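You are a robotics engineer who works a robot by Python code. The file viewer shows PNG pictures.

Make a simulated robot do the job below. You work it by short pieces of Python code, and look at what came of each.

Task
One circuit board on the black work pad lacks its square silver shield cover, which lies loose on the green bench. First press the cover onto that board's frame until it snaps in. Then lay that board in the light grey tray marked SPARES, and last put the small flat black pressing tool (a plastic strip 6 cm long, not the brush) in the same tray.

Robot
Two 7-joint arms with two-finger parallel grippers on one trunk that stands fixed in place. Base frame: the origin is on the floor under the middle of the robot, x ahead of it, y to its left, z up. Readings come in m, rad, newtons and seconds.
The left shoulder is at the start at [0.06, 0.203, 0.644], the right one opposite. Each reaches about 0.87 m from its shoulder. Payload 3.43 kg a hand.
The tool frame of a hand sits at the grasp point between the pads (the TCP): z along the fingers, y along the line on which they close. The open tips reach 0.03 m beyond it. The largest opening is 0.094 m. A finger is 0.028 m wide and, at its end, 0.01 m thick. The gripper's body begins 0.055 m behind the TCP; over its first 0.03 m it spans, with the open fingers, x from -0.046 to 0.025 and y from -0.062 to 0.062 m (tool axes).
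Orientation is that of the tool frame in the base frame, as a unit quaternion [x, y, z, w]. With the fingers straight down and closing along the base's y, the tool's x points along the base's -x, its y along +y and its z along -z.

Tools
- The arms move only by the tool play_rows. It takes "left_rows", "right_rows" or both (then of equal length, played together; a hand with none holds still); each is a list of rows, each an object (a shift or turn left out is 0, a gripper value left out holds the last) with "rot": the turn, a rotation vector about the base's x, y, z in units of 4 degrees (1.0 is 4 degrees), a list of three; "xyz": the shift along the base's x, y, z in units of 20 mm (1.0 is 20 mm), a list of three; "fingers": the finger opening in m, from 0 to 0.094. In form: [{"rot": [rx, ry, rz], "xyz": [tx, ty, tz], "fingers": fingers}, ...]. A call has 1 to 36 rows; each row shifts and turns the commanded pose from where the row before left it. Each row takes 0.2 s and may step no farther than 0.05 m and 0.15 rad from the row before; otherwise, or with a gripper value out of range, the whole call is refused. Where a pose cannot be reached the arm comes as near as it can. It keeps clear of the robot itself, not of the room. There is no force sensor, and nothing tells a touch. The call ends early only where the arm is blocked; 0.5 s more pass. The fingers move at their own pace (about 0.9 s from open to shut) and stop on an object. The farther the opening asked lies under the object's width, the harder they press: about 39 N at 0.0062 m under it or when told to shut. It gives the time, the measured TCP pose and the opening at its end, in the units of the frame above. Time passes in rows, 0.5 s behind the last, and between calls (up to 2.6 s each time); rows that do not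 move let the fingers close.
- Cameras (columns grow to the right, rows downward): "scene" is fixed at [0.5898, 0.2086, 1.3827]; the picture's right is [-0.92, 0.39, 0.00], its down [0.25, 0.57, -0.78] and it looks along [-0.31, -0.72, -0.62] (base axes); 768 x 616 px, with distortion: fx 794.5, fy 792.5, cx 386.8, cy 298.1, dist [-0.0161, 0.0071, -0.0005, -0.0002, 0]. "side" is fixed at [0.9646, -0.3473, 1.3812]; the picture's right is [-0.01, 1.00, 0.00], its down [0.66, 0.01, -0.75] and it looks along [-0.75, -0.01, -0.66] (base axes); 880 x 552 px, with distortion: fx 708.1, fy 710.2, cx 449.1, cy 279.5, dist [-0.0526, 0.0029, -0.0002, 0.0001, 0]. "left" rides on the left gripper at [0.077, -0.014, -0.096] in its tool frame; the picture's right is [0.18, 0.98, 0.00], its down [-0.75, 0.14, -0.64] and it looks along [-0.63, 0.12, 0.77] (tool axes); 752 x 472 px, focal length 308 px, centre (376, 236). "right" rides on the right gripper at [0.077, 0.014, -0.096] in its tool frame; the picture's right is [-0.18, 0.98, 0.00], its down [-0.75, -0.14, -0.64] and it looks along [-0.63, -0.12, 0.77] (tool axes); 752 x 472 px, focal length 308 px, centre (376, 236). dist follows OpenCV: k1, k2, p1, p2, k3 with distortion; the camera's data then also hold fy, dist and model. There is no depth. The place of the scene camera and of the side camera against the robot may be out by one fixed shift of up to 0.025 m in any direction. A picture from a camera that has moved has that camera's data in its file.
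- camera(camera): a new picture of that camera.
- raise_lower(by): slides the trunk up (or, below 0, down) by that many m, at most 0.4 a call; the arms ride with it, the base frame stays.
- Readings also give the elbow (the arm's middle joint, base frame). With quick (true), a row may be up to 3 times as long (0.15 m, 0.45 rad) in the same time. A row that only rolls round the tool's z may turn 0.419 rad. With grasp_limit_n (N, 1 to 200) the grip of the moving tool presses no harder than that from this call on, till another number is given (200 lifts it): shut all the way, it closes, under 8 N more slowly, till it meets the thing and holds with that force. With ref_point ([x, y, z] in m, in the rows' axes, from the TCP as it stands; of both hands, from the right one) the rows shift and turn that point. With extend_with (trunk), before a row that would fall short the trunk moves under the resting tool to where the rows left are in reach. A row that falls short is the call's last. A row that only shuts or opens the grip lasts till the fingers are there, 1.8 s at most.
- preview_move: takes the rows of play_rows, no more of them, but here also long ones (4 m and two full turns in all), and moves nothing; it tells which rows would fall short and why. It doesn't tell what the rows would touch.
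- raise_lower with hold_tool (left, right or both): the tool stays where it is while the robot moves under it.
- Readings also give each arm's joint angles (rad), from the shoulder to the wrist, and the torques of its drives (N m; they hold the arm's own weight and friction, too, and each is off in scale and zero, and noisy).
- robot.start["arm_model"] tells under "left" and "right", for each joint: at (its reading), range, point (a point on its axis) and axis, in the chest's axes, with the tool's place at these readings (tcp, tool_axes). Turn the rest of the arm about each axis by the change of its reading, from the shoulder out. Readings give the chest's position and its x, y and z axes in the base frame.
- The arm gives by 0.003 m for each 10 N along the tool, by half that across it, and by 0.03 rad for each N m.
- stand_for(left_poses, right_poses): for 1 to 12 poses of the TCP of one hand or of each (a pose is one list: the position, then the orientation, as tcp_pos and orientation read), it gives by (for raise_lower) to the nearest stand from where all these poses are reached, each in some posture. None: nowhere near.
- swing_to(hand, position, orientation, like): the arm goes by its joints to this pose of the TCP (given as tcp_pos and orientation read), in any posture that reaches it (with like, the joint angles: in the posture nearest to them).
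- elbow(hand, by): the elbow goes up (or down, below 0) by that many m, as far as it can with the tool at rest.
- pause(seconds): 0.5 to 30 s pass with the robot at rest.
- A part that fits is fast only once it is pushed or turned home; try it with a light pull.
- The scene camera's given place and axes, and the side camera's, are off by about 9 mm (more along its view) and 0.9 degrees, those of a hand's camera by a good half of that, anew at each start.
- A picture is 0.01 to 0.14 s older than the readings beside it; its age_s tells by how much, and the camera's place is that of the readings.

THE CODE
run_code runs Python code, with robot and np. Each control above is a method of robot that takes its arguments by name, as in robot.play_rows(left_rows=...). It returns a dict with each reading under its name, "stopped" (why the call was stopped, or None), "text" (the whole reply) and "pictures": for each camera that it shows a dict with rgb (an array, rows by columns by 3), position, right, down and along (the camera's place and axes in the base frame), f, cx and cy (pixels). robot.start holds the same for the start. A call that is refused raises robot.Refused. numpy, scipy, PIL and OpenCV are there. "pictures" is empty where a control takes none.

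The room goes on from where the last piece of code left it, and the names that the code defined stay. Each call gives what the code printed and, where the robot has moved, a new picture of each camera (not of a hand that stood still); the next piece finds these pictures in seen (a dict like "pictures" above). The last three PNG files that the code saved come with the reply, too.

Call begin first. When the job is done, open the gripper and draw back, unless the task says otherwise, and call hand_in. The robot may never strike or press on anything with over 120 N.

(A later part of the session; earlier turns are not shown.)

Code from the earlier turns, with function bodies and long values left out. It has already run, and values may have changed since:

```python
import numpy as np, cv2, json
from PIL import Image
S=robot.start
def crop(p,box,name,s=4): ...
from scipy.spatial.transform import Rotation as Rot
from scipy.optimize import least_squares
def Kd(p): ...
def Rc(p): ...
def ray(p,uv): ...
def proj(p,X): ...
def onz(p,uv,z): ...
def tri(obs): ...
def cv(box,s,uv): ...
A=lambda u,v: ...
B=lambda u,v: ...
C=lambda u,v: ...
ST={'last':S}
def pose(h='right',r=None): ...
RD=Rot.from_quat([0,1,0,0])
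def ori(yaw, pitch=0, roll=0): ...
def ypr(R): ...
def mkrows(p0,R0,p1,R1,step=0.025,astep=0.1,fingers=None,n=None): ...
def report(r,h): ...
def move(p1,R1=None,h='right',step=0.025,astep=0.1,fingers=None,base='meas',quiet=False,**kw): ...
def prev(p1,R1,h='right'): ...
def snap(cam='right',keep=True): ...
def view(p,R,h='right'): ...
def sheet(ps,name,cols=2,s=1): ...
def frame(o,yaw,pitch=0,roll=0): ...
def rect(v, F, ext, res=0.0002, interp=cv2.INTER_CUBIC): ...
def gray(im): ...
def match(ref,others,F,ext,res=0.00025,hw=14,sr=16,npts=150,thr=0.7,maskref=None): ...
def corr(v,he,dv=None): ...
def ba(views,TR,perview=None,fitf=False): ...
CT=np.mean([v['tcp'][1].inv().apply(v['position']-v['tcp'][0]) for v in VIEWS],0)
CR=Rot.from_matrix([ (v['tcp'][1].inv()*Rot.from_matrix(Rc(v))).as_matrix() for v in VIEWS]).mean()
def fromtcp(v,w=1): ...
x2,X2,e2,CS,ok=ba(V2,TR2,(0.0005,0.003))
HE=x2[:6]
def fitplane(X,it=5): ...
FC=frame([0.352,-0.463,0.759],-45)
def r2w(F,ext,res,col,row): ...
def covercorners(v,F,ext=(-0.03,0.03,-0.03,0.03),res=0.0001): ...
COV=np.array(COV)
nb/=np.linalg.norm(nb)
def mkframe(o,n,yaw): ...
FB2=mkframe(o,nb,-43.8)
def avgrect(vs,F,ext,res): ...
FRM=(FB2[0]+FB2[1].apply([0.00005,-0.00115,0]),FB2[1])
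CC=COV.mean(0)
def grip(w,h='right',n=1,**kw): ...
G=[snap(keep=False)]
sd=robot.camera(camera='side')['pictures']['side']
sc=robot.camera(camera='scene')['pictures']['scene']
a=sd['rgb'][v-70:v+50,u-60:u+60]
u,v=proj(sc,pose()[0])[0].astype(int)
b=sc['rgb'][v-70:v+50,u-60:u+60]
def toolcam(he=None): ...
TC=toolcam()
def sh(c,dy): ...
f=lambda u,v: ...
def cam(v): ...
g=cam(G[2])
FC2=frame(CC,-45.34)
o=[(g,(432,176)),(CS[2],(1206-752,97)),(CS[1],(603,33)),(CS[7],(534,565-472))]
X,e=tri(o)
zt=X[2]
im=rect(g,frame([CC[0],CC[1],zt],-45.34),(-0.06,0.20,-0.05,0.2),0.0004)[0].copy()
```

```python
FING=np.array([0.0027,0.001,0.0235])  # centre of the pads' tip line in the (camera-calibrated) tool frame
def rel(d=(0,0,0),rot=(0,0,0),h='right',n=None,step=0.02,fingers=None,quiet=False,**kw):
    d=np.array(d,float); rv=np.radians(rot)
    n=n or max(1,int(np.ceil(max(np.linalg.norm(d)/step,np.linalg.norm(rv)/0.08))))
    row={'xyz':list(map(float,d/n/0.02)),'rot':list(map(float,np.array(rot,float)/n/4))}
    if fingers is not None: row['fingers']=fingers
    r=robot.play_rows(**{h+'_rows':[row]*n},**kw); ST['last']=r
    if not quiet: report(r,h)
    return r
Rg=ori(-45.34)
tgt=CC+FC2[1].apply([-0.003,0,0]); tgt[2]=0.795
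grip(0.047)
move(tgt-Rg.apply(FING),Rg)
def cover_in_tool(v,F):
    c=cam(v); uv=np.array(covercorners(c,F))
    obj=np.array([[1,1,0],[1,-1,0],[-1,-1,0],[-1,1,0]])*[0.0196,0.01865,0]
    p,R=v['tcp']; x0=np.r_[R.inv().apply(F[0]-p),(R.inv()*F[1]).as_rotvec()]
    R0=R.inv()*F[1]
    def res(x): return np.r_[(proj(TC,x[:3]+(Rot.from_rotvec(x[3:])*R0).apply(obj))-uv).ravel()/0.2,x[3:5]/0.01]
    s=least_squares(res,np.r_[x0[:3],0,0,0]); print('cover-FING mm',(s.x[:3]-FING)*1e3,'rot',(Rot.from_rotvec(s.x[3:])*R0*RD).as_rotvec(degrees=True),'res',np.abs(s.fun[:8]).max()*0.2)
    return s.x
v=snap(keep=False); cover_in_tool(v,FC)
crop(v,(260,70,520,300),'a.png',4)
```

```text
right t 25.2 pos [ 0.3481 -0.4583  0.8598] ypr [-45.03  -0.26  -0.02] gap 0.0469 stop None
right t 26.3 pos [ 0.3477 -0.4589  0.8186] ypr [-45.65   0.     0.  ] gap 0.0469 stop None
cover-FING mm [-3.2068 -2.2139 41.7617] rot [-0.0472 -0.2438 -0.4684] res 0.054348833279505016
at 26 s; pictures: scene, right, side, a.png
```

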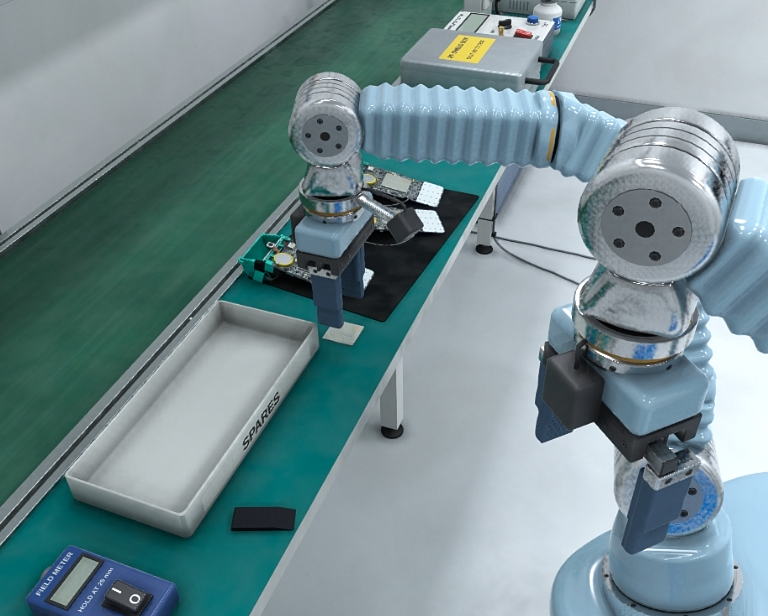

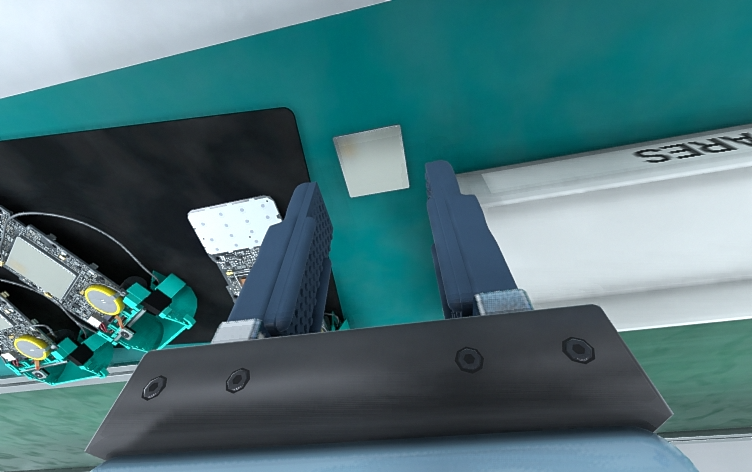

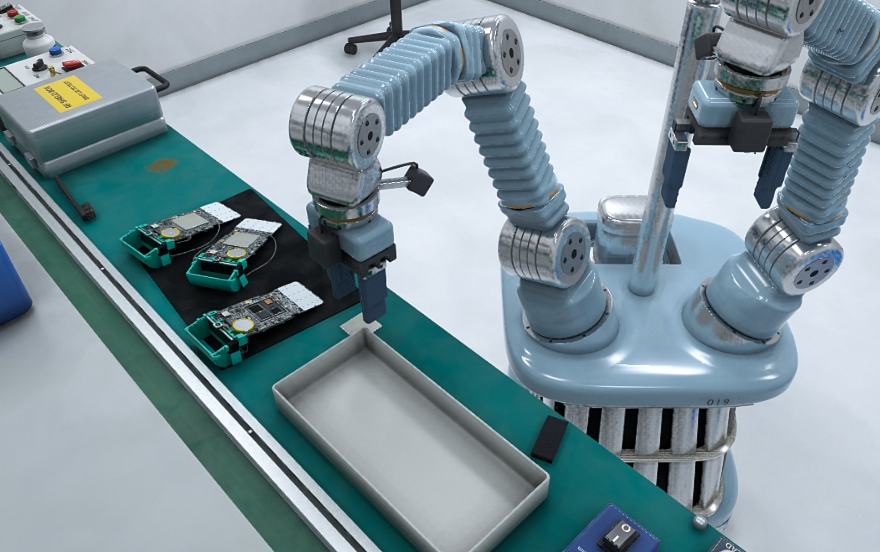

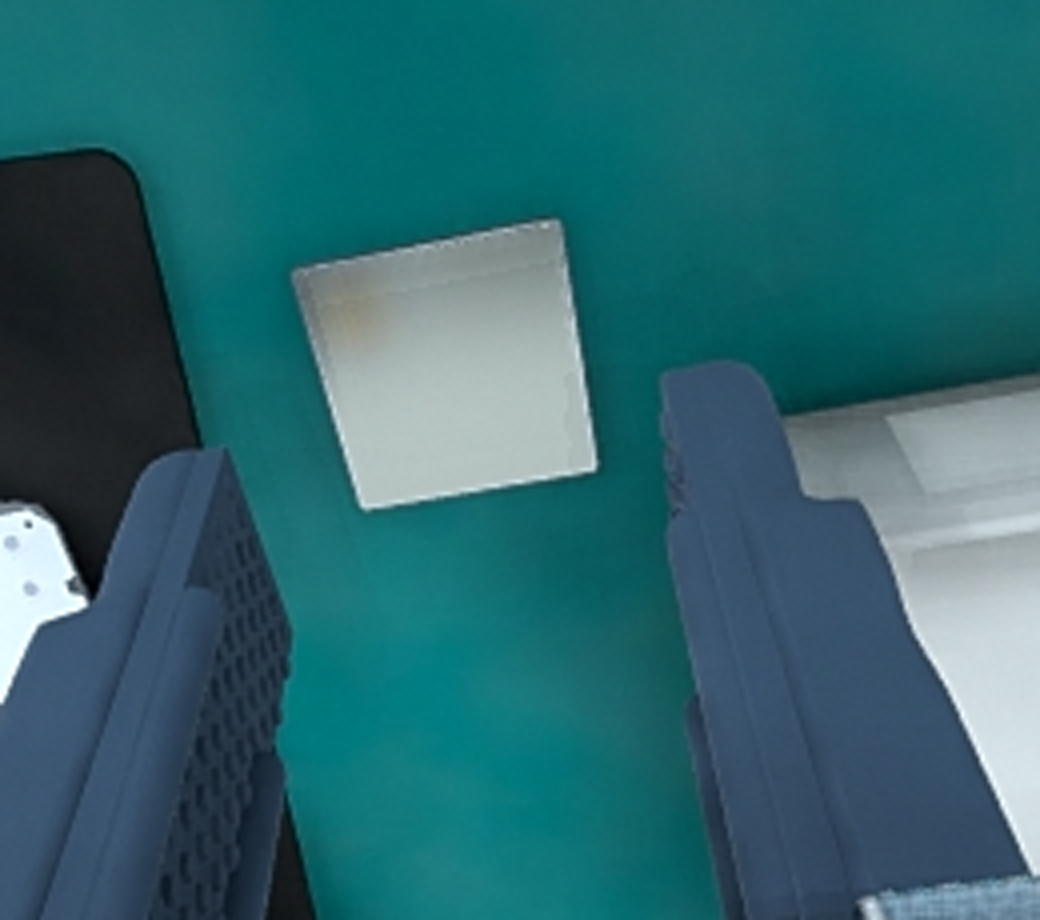

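```python
rel(FC2[1].apply([0,-0.0022,0]),(0,0,0.4))
rel((0,0,-0.033),step=0.008)
v=snap(keep=False); cover_in_tool(v,FC); print(ST['last']['right_joint torques'],ST['last']['right_joint angles'])
crop(v,(260,90,520,300),'a.png',4)
```

```text
right t 26.8 pos [ 0.3454 -0.4605  0.8194] ypr [-45.18   0.11  -0.04] gap 0.0469 stop None
right t 28.2 pos [ 0.3463 -0.4605  0.7861] ypr [-45.18   0.11  -0.04] gap 0.0469 stop None
cover-FING mm [-3.9412  0.8472 10.1055] rot [-0.126  -0.6277  0.0839] res 0.12045181511479086
[-2.53, -10.6, 1.59, -6.55, 0.02, -0.02, 0.1] [0.787, -0.117, 0.335, 1.569, -0.276, 1.527, 0.328]
at 28 s; pictures: scene, right, side, a.png
```

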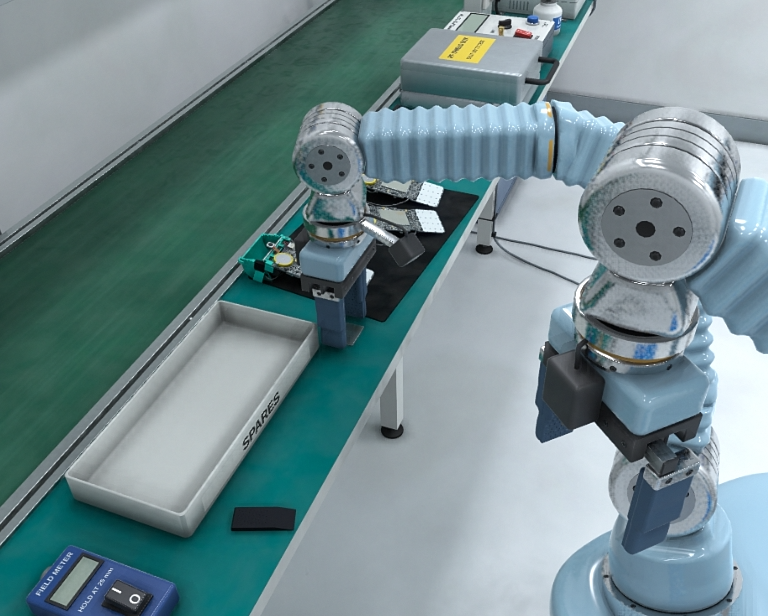

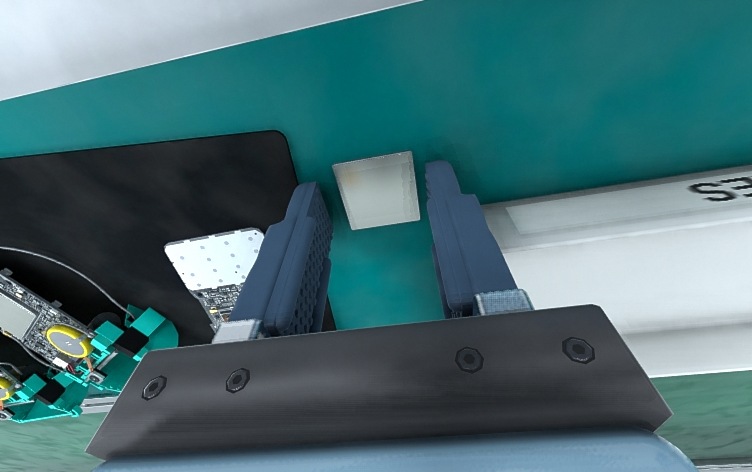

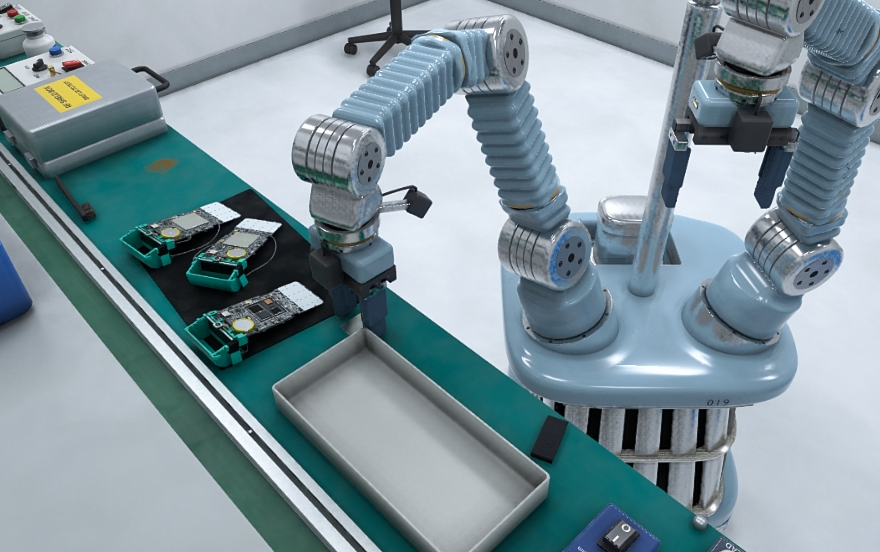

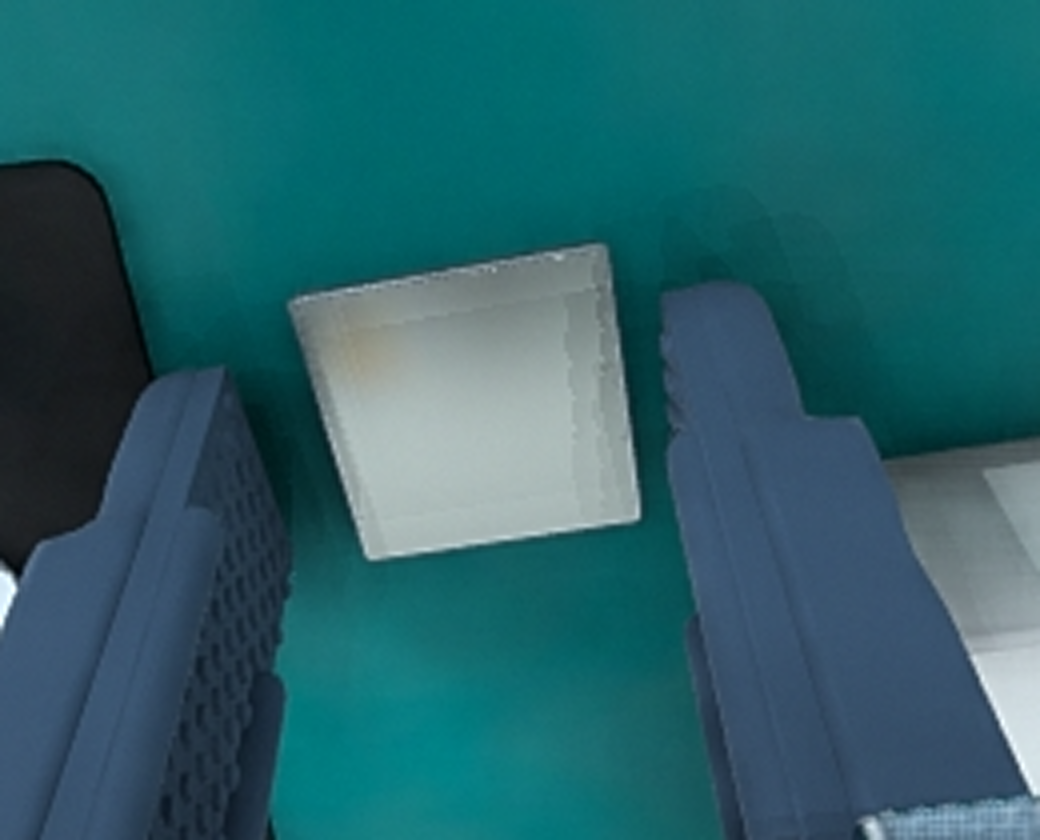

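```python
AM=S['arm_model']['right']
def fk(q,h='right'):
    am=S['arm_model'][h]; Rm=Rot.identity(); t=np.zeros(3); ax=[];pt=[]
    for a,p,q0,qi in zip(am['axis'],am['point'],am['at'],q):
        a=Rm.apply(a);p=Rm.apply(p)+t; ax.append(a);pt.append(p)
        Rj=Rot.from_rotvec(a/np.linalg.norm(a)*(qi-q0)); Rm=Rj*Rm; t=Rj.apply(t-p)+p
    tcp=Rm.apply(am['tcp'])+t
    J=np.array([np.cross(a,tcp-p) for a,p in zip(ax,pt)]).T
    return tcp,J,np.array(ax).T
def tq(r=None): return np.array((r or ST['last'])['right_joint torques'])
def force(t0,r=None):
    r=r or ST['last']; _,J,_=fk(r['right_joint angles'])
    return -np.linalg.lstsq(J.T,tq(r)-t0,rcond=None)[0]   # force of the surroundings on the tool
print(fk(ST['last']['right_joint angles'])[1])
rel(FC2[1].apply([0.0005,0.0007,-0.005]))
t0=tq()
for i in range(9):
    r=rel((0,0,-0.001),quiet=True); v=snap(keep=False); F=force(t0)
    print(i,pose()[0],tq(),F.round(1),end=' '); cover_in_tool(v,FC)
    if F[2]>4: break
crop(v,(260,90,520,300),'a.png',4)
```

```text
[[-0.1916  0.1587  0.2088 -0.1159  0.0911 -0.1836  0.    ]
 [-0.2678 -0.0341  0.286   0.1563  0.1834  0.0912 -0.    ]
 [-0.0977 -0.3707  0.096  -0.3066 -0.0002 -0.0005  0.    ]]
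right t 28.8 pos [ 0.3477 -0.4597  0.7809] ypr [-45.18   0.11  -0.04] gap 0.0469 stop None
0 [ 0.3477 -0.4597  0.7811] [ -2.16 -10.6    1.81  -7.01   0.06   0.1    0.06] [-0.6  0.3 -0.3] cover-FING mm [-3.7157 -0.8287  4.3646] rot [-0.1902 -0.8722 -0.2832] res 0.18233314739154594
1 [ 0.3476 -0.4598  0.7809] [-1.53 -9.98  1.2  -6.17 -0.06  0.1   0.03] [0.5 0.8 2. ] cover-FING mm [-3.5878 -0.7448  4.3302] rot [-0.1124 -0.5346  0.0004] res 0.10237493557508515
2 [ 0.3476 -0.4598  0.7809] [-1.39 -8.96  0.85 -5.22 -0.16  0.02  0.05] [0.5 0.8 4.9] cover-FING mm [-3.5134 -0.6477  4.1149] rot [-0.127  -0.6798 -0.0548] res 0.1614406199019527
at 30 s; pictures: scene, right, side, a.png
```

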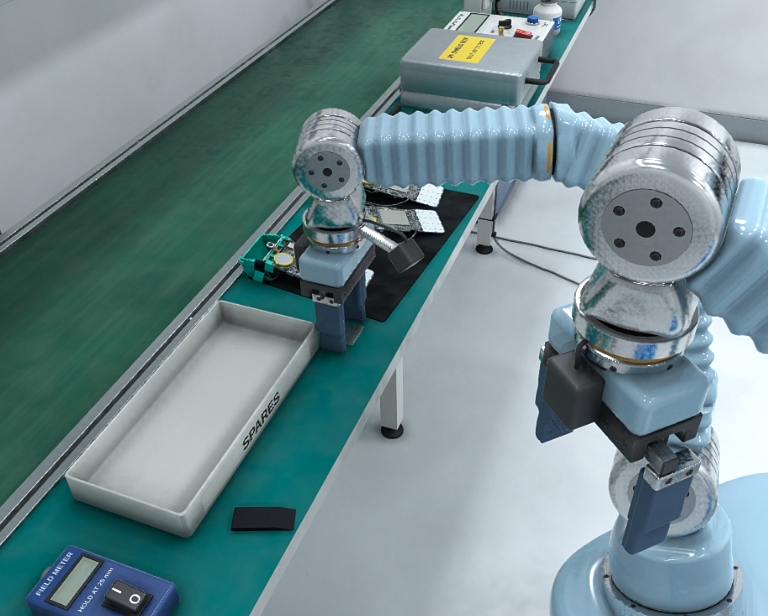

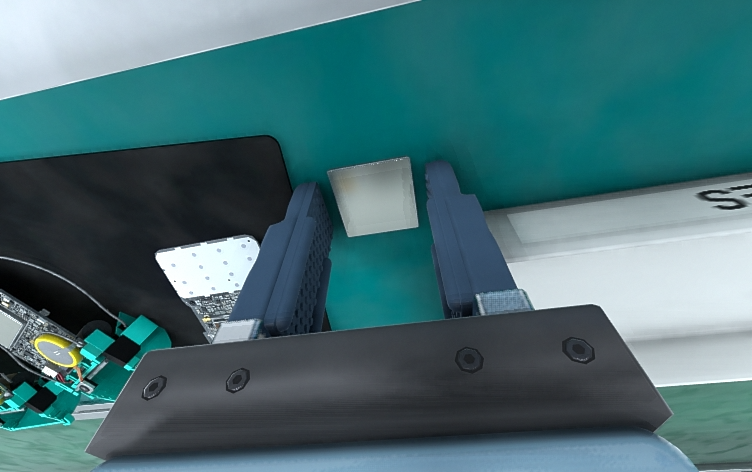

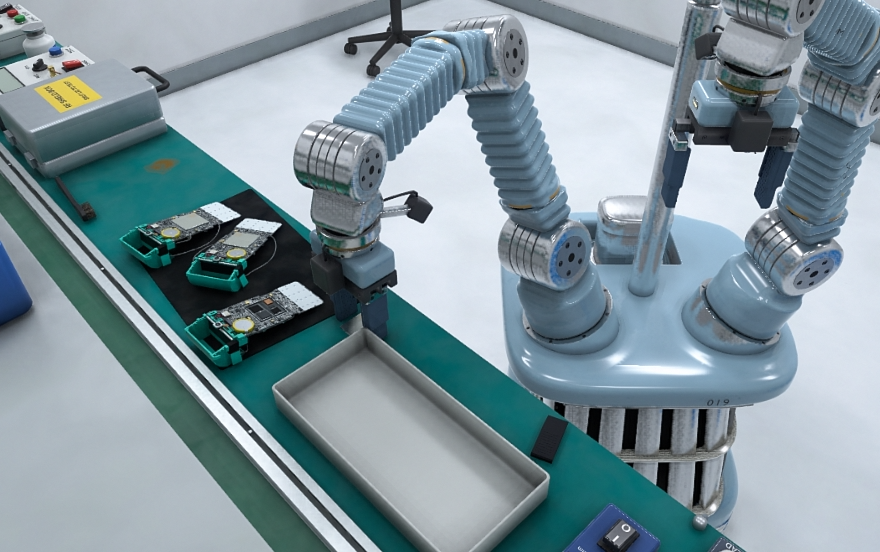

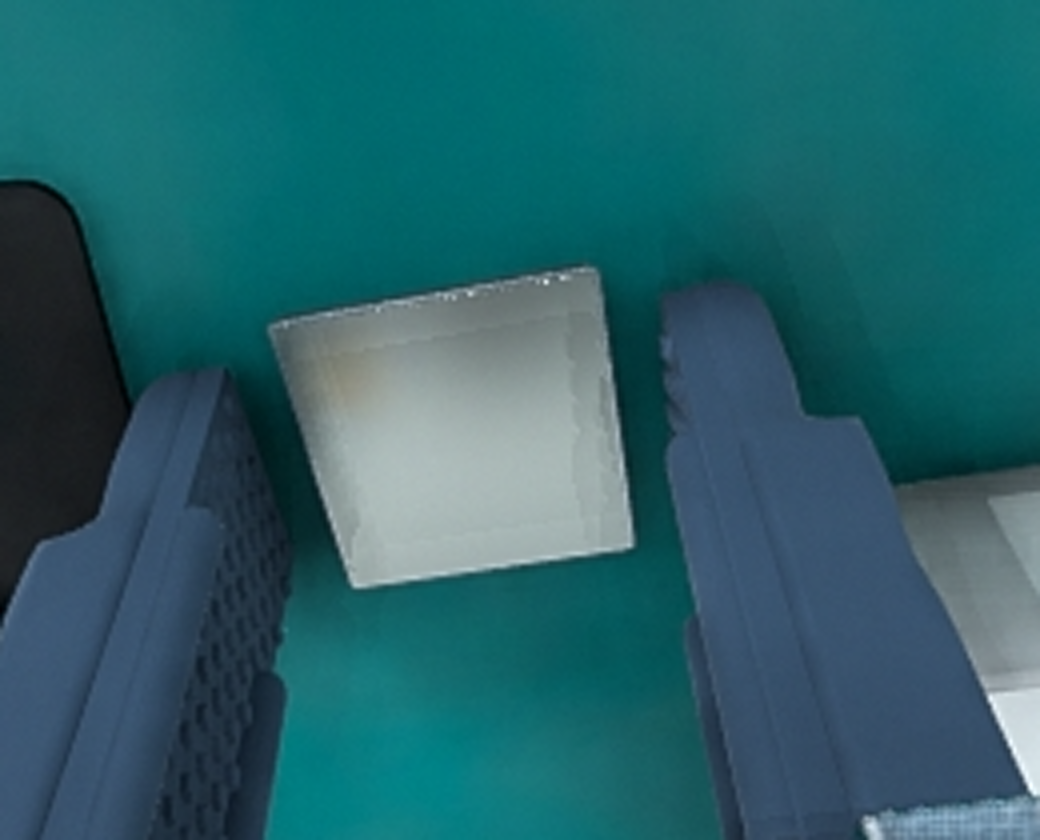

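```python
rel((0,0,0.006))
rel(FC2[1].apply([0,-0.0003,0]),fingers=0.042,n=2)
v=snap(keep=False); cover_in_tool(v,FC)
rel((0,0,-0.002))
t0=tq()
for i in range(9):
    r=rel((0,0,-0.001),quiet=True); v=snap(keep=False); F=force(t0)
    print(i,pose()[0],tq(),F.round(1),end=' '); cover_in_tool(v,FC)
    if F[2]>3: break
crop(v,(280,130,480,260),'a.png',6)
sc=snap('scene',False); crop(sc,(290,280,400,370),'b.png',8)
```

```text
right t 30.3 pos [ 0.3475 -0.4598  0.7844] ypr [-45.18   0.11  -0.04] gap 0.047 stop None
right t 31.1 pos [ 0.3472 -0.4599  0.7837] ypr [-45.18   0.11  -0.04] gap 0.042 stop None
cover-FING mm [-3.6688 -0.5285  8.1019] rot [-0.1712 -0.7439 -0.2518] res 0.14999292950346899
right t 32.0 pos [ 0.3479 -0.4602  0.7828] ypr [-45.18   0.11  -0.04] gap 0.042 stop None
0 [ 0.3479 -0.4615  0.7816] [ -1.78 -10.5    1.6   -6.65   0.08  -0.01   0.02] [-0.   1.5  0.7] cover-FING mm [-3.3418 -0.6422  5.6547] rot [-0.1677 -0.7504 -0.2529] res 0.15115167878332159
1 [ 0.3468 -0.46    0.7805] [ -1.9  -10.41   1.66  -6.62   0.08   0.     0.02] [-0.2  1.3  0.8] cover-FING mm [-3.2139 -0.2091  4.7731] rot [-0.117  -0.5914 -0.2422] res 0.11326897467233721
2 [ 0.3468 -0.4599  0.7802] [-2.65 -9.97  2.16 -5.84  0.28  0.2   0.06] [-0.4 -1.   2.1] cover-FING mm [-3.293   0.1279  4.4117] rot [-0.1491 -0.7379 -0.265 ] res 0.1507728137187314
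3 [ 0.3468 -0.4598  0.7802] [-2.51 -8.4   1.96 -4.8   0.52  0.24  0.07] [-1.  -1.3  5.9] cover-FING mm [-3.4089 -0.0807  4.192 ] rot [-0.0993 -0.474  -0.2476] res 0.11430495327465451
at 34 s; pictures: scene, right, side, a.png, b.png
```

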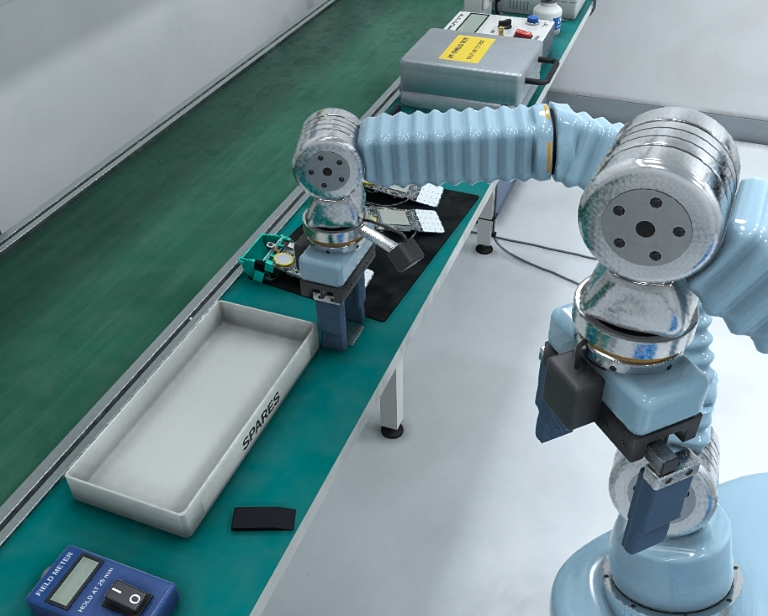

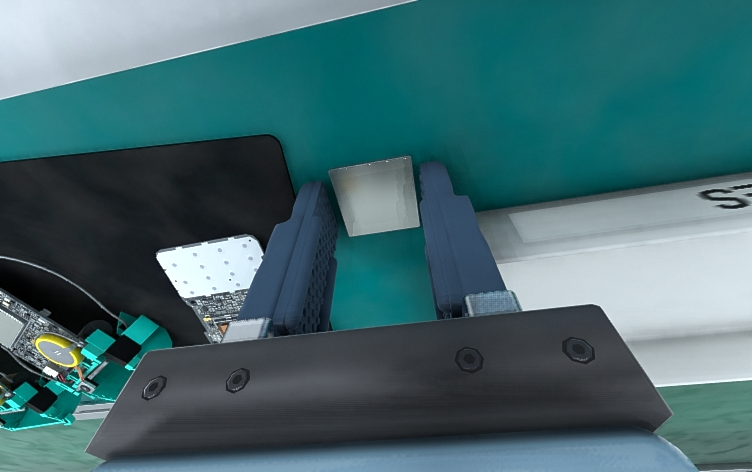

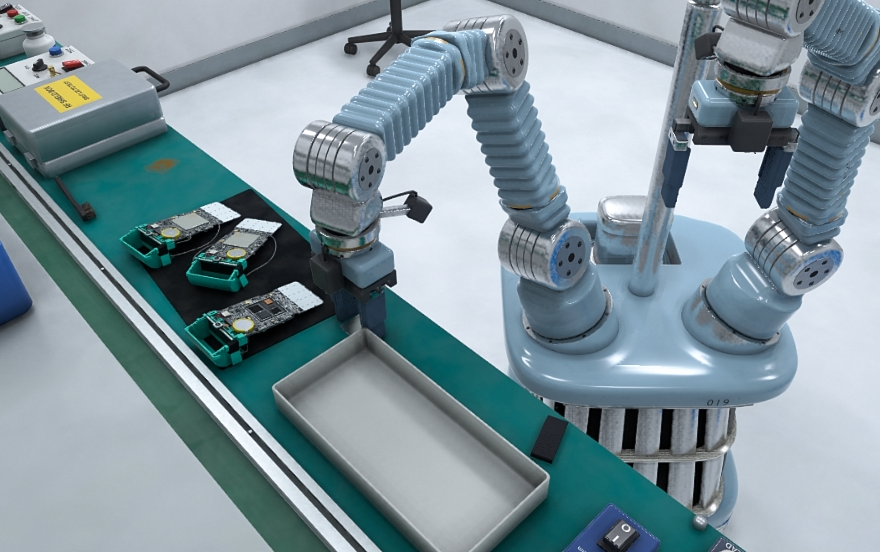

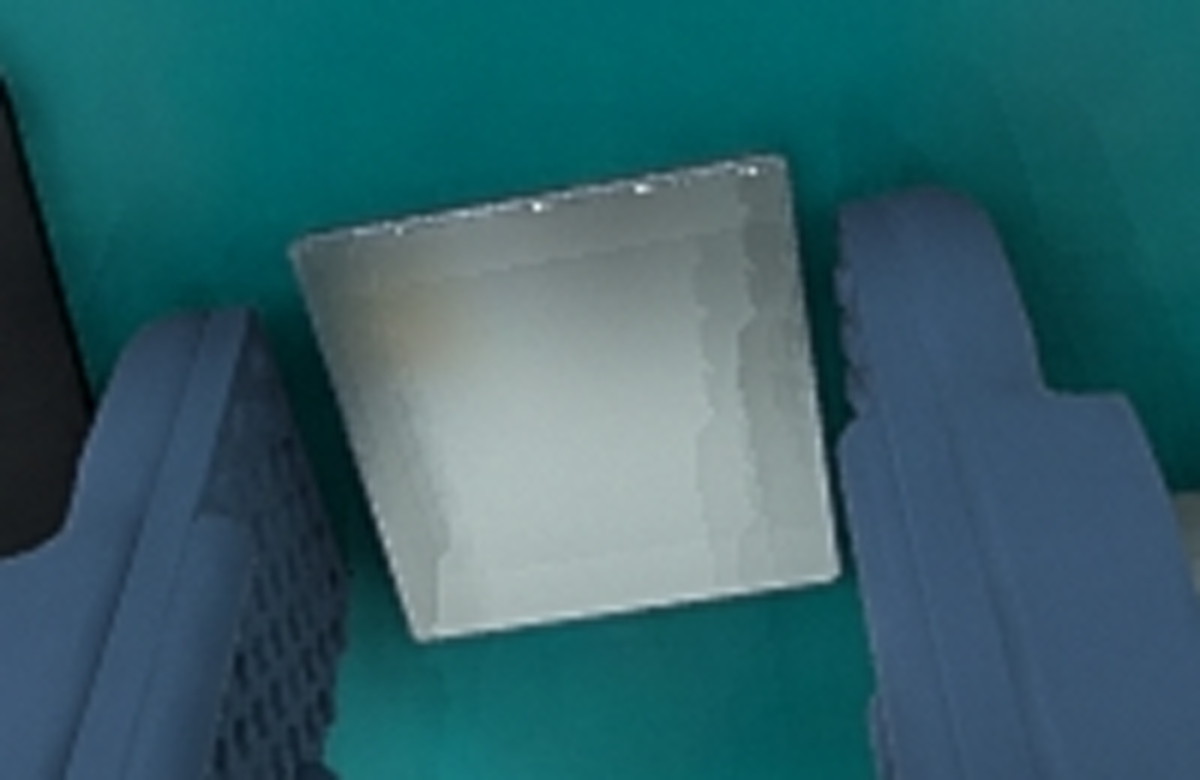

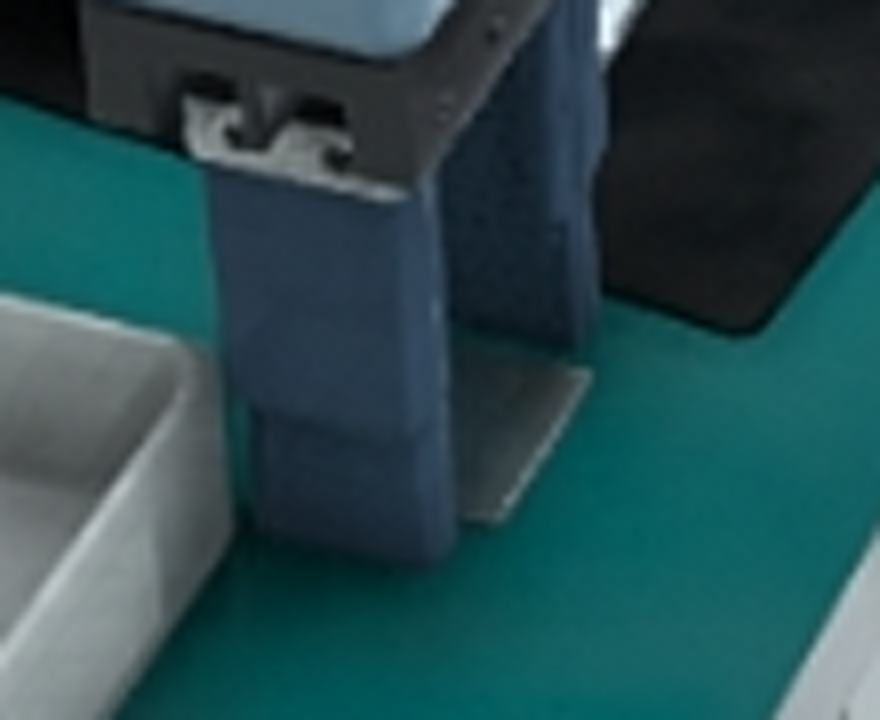

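```python
rel((0,0,0.0012)); print(force(t0))
grip(0.0,grasp_limit_n=15); print(force(t0))
r=robot.pause(seconds=0.5); ST['last']=r; report(r,'right')
v=snap(keep=False); cover_in_tool(v,FC)
crop(v,(280,130,480,260),'a.png',6)
sc=snap('scene',False); crop(sc,(290,280,400,370),'b.png',8)
```

```text
right t 33.9 pos [ 0.3468 -0.4598  0.7802] ypr [-45.18   0.     0.  ] gap 0.0418 stop None
[-2.7106 -0.1836  3.3423]
right t 34.7 pos [ 0.3464 -0.4595  0.7802] ypr [-45.18   0.     0.  ] gap 0.0358 stop None
[ 0.7639 -1.2985  3.2834]
right t 35.2 pos [ 0.3466 -0.4598  0.7789] ypr [-45.18   0.     0.  ] gap 0.0358 stop None
cover-FING mm [-2.0257  0.2172 -5.3347] rot [ -8.2229 -14.6384  -3.2542] res 4.33260256152505
at 35 s; pictures: scene, right, side, a.png, b.png
```

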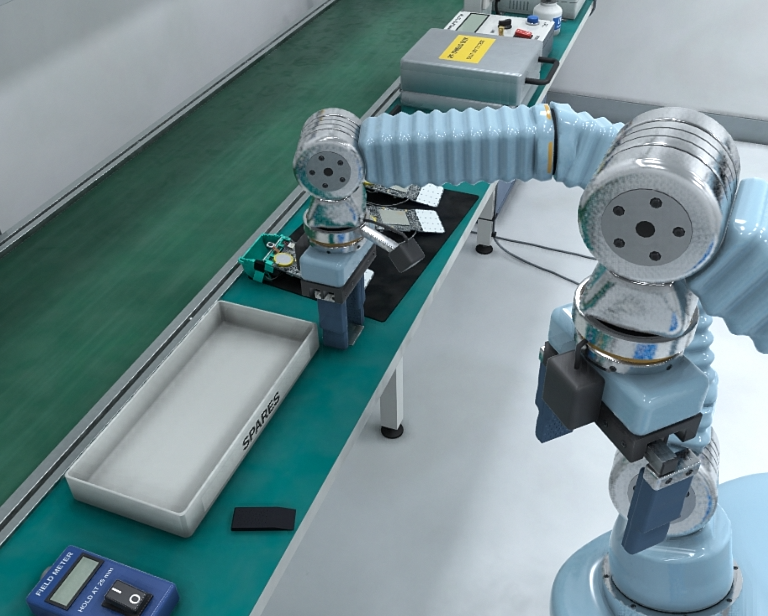

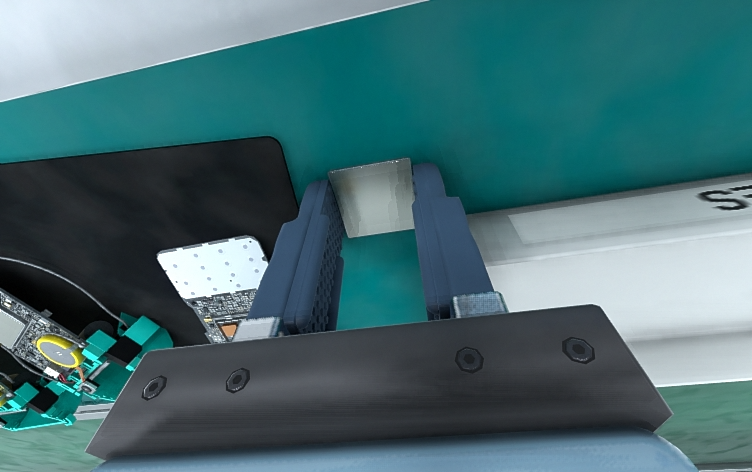

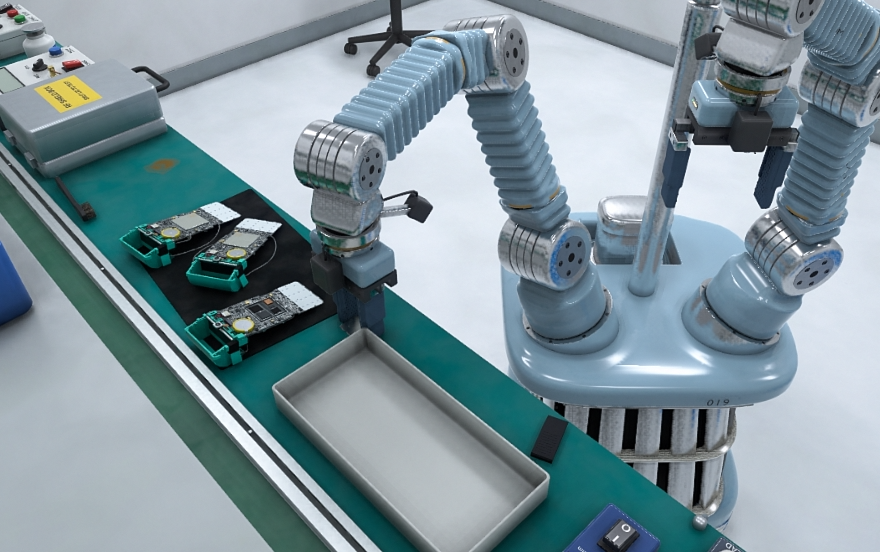

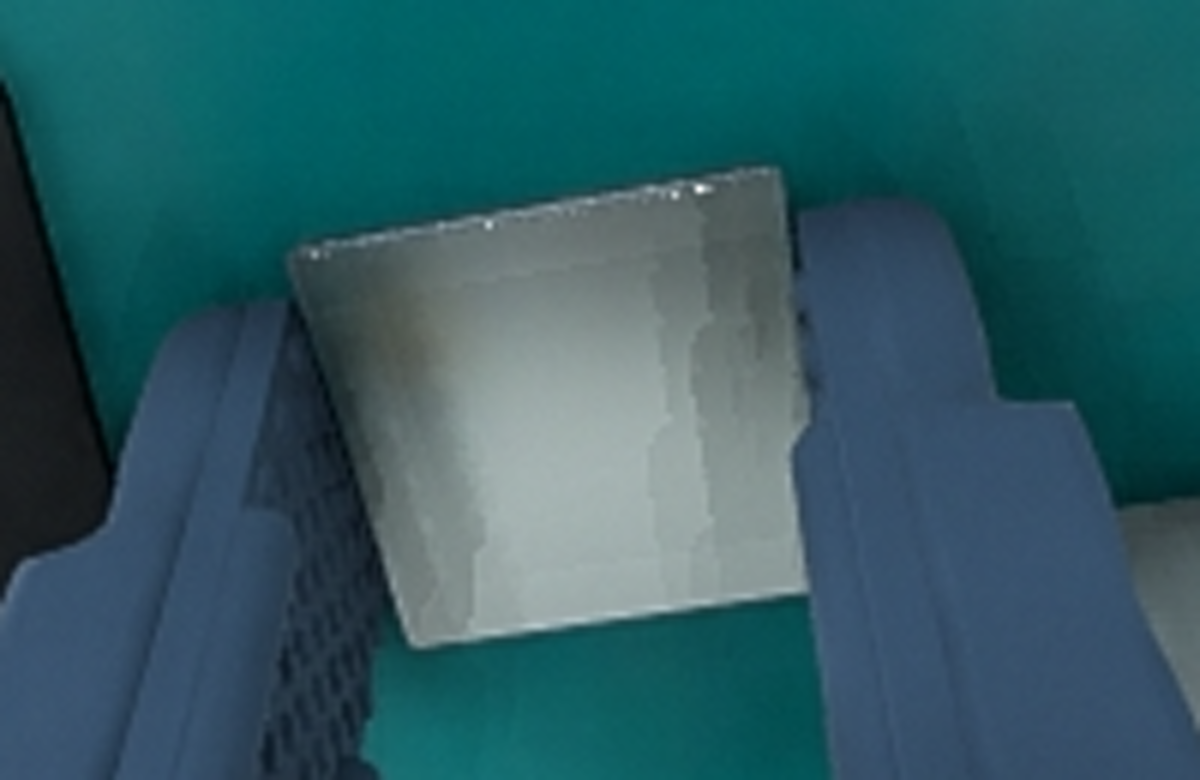

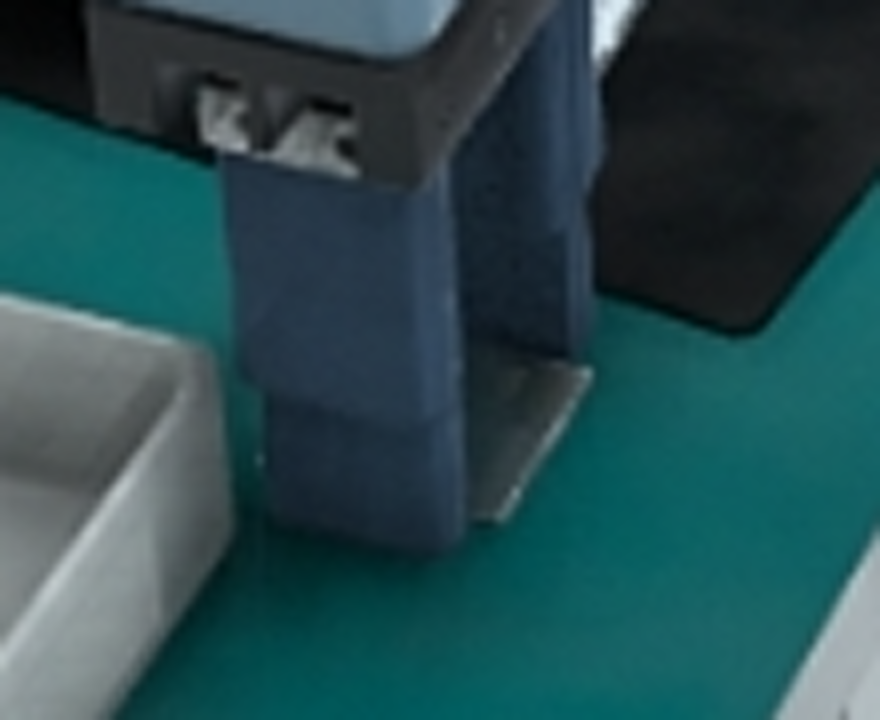

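```python
vg=v
rel((0,0,0.006),step=0.002)
v1=snap(keep=False)
rel((0,0,0.044),step=0.006)
v=snap(keep=False); VH=v
sheet([q['rgb'][140:255,305:445] for q in (vg,v1,v)],'a.png',2,6)
sc=snap('scene',False); crop(sc,(290,250,400,370),'b.png',7)
```

```text
right t 36.1 pos [ 0.3474 -0.4587  0.7846] ypr [-45.18   0.11  -0.04] gap 0.0358 stop None
right t 37.9 pos [ 0.3458 -0.4601  0.8294] ypr [-45.18   0.04   0.11] gap 0.0358 stop None
at 38 s; pictures: scene, right, side, a.png, b.png
```

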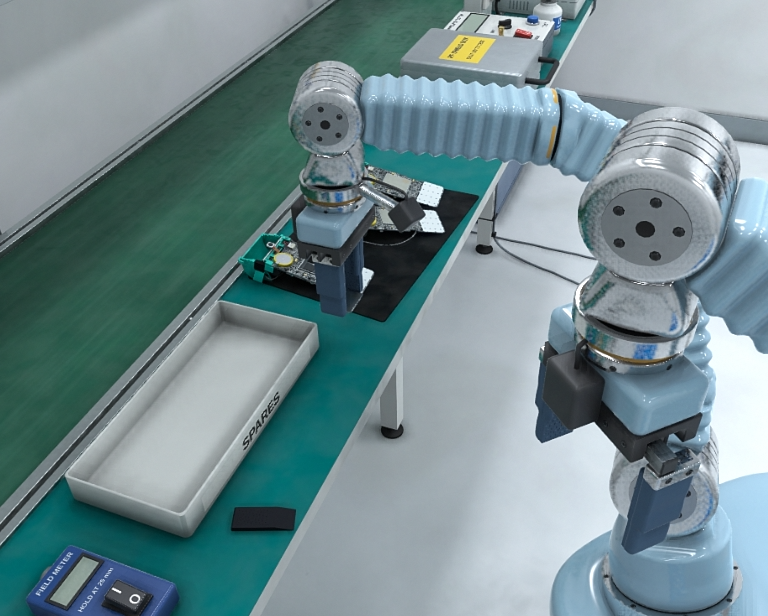

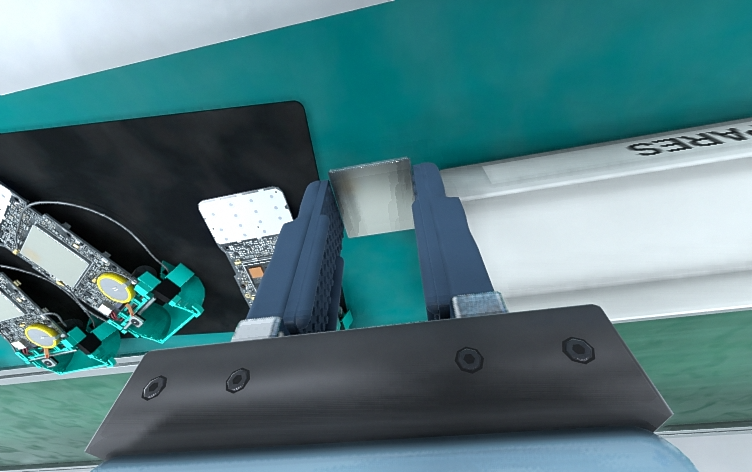

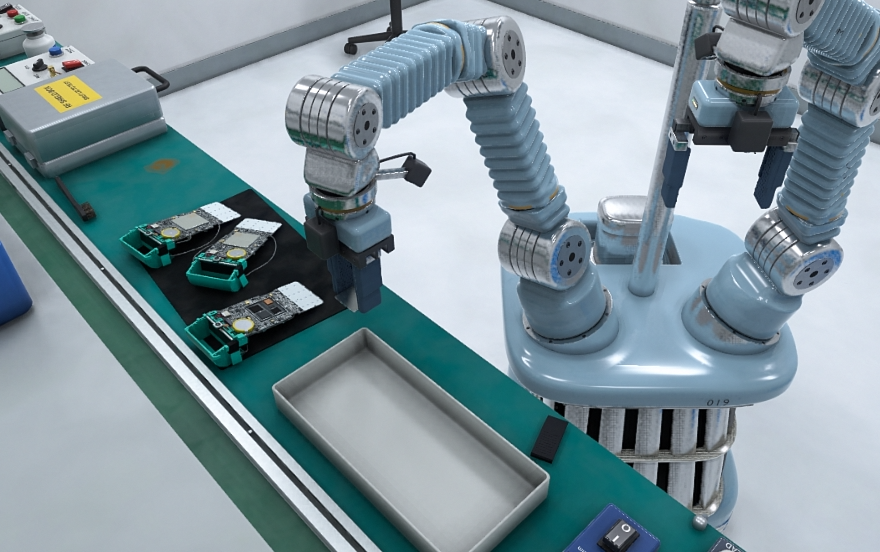

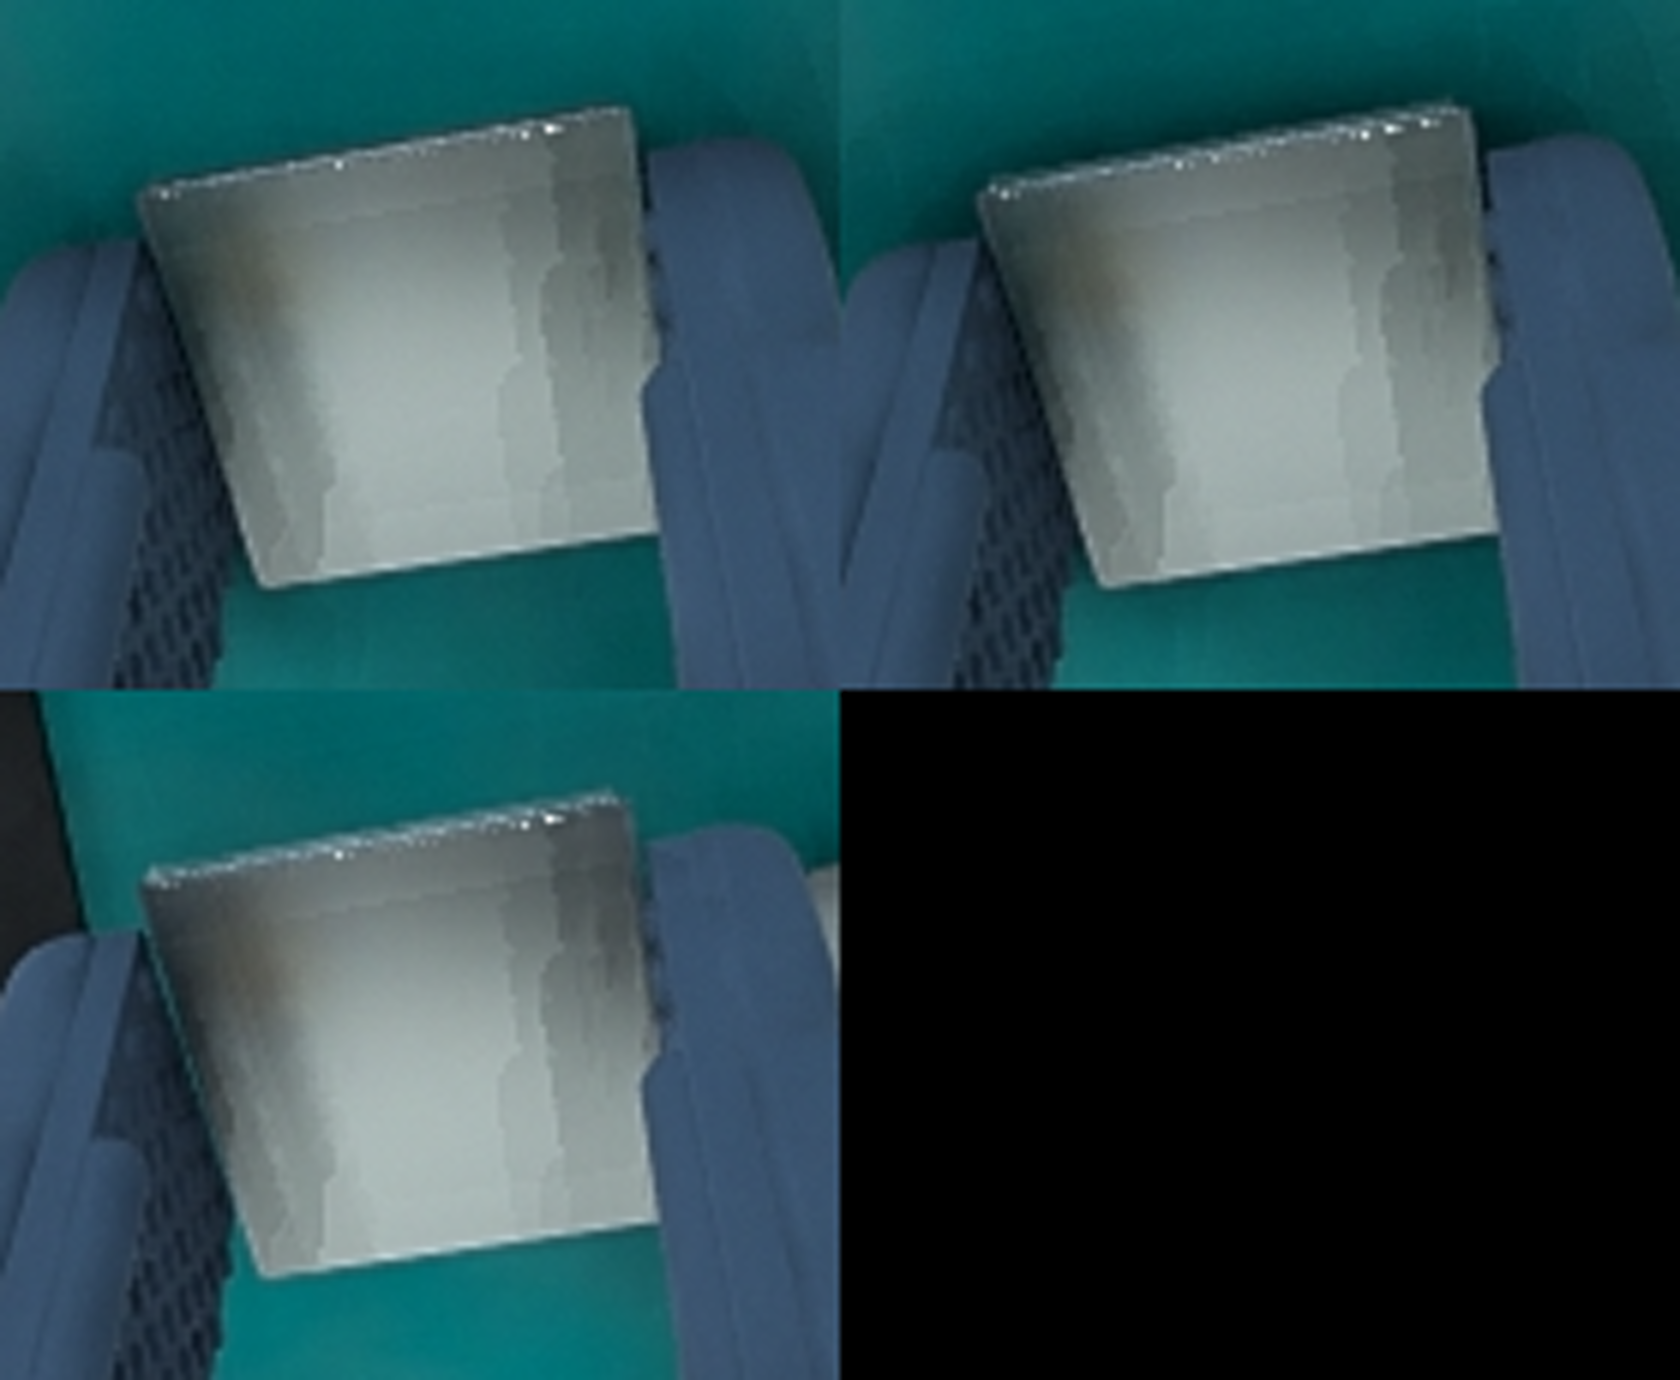

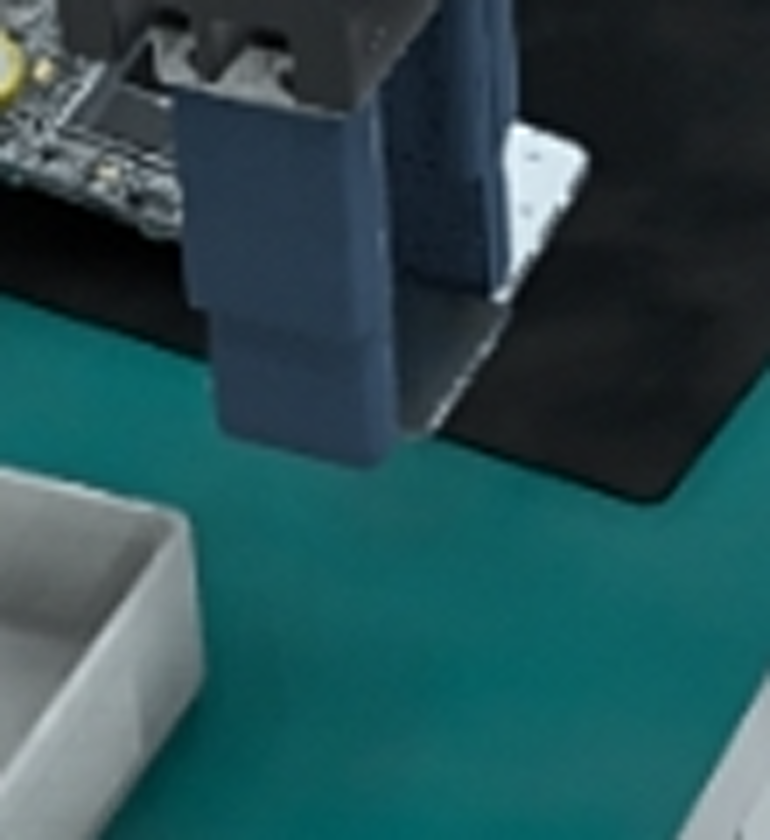

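```python
f=lambda u,v:cv((305,140),6,(u,v))
obj=np.array([[1,1,0],[1,-1,0],[-1,-1,0],[-1,1,0]])*[0.0196,0.01865,0]
def linedist(P,Q,u):
    d=(Q-P)/np.linalg.norm(Q-P); return d[0]*(u[1]-P[1])-d[1]*(u[0]-P[0])
edges={(2,1):[f(140,200),f(200,395),f(262,585)],(1,0):[f(280,588),f(650,534)],(0,3):[f(634,125),f(655,340)],(3,2):[f(165,188),f(555,122)]}
def res(x):
    Rr=Rot.from_rotvec(x[3:])*RD.inv(); uv=proj(TC,x[:3]+Rr.apply(obj))
    return np.r_[[linedist(uv[a],uv[b],np.array(u))/0.3 for (a,b),us in edges.items() for u in us],x[3:5]/0.004]
s=least_squares(res,[0,0,0.028,0,0,0]); print(s.x[:3]*1e3,np.degrees(s.x[3:]),s.fun*0.3)
COVT=s.x[:3].copy(); COVR=Rot.from_rotvec(s.x[3:])*RD.inv()
RB=FRM[1]*RD; print(ypr(RB))
tgt=FRM[0]+nb*0.025-RB.apply(COVT); print(tgt)
prev(tgt+[0,0,0.02],RB)
move(tgt+[0,0,0.02],RB,step=0.015)
move(tgt,RB,step=0.01)
v=snap(keep=False); crop(v,(240,50,520,330),'a.png',4)
```

```text
[-3.1977  0.2164 30.051 ] [ 0.0113 -0.2347  0.4001] [-0.2177  0.0197 -0.3115  0.4573  0.1818  0.2045 -0.6935  0.2085  0.2476  0.0148 -0.3073]
[-43.8    -12.0054   0.1151]
[ 0.3258 -0.5665  0.8224]
every row is in reach
right t 40.1 pos [ 0.3279 -0.566   0.8431] ypr [-43.96 -11.96   0.12] gap 0.0358 stop None
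right t 41.1 pos [ 0.324  -0.5679  0.8213] ypr [-43.96 -11.96   0.12] gap 0.0358 stop None
at 41 s; pictures: scene, right, side, a.png
```

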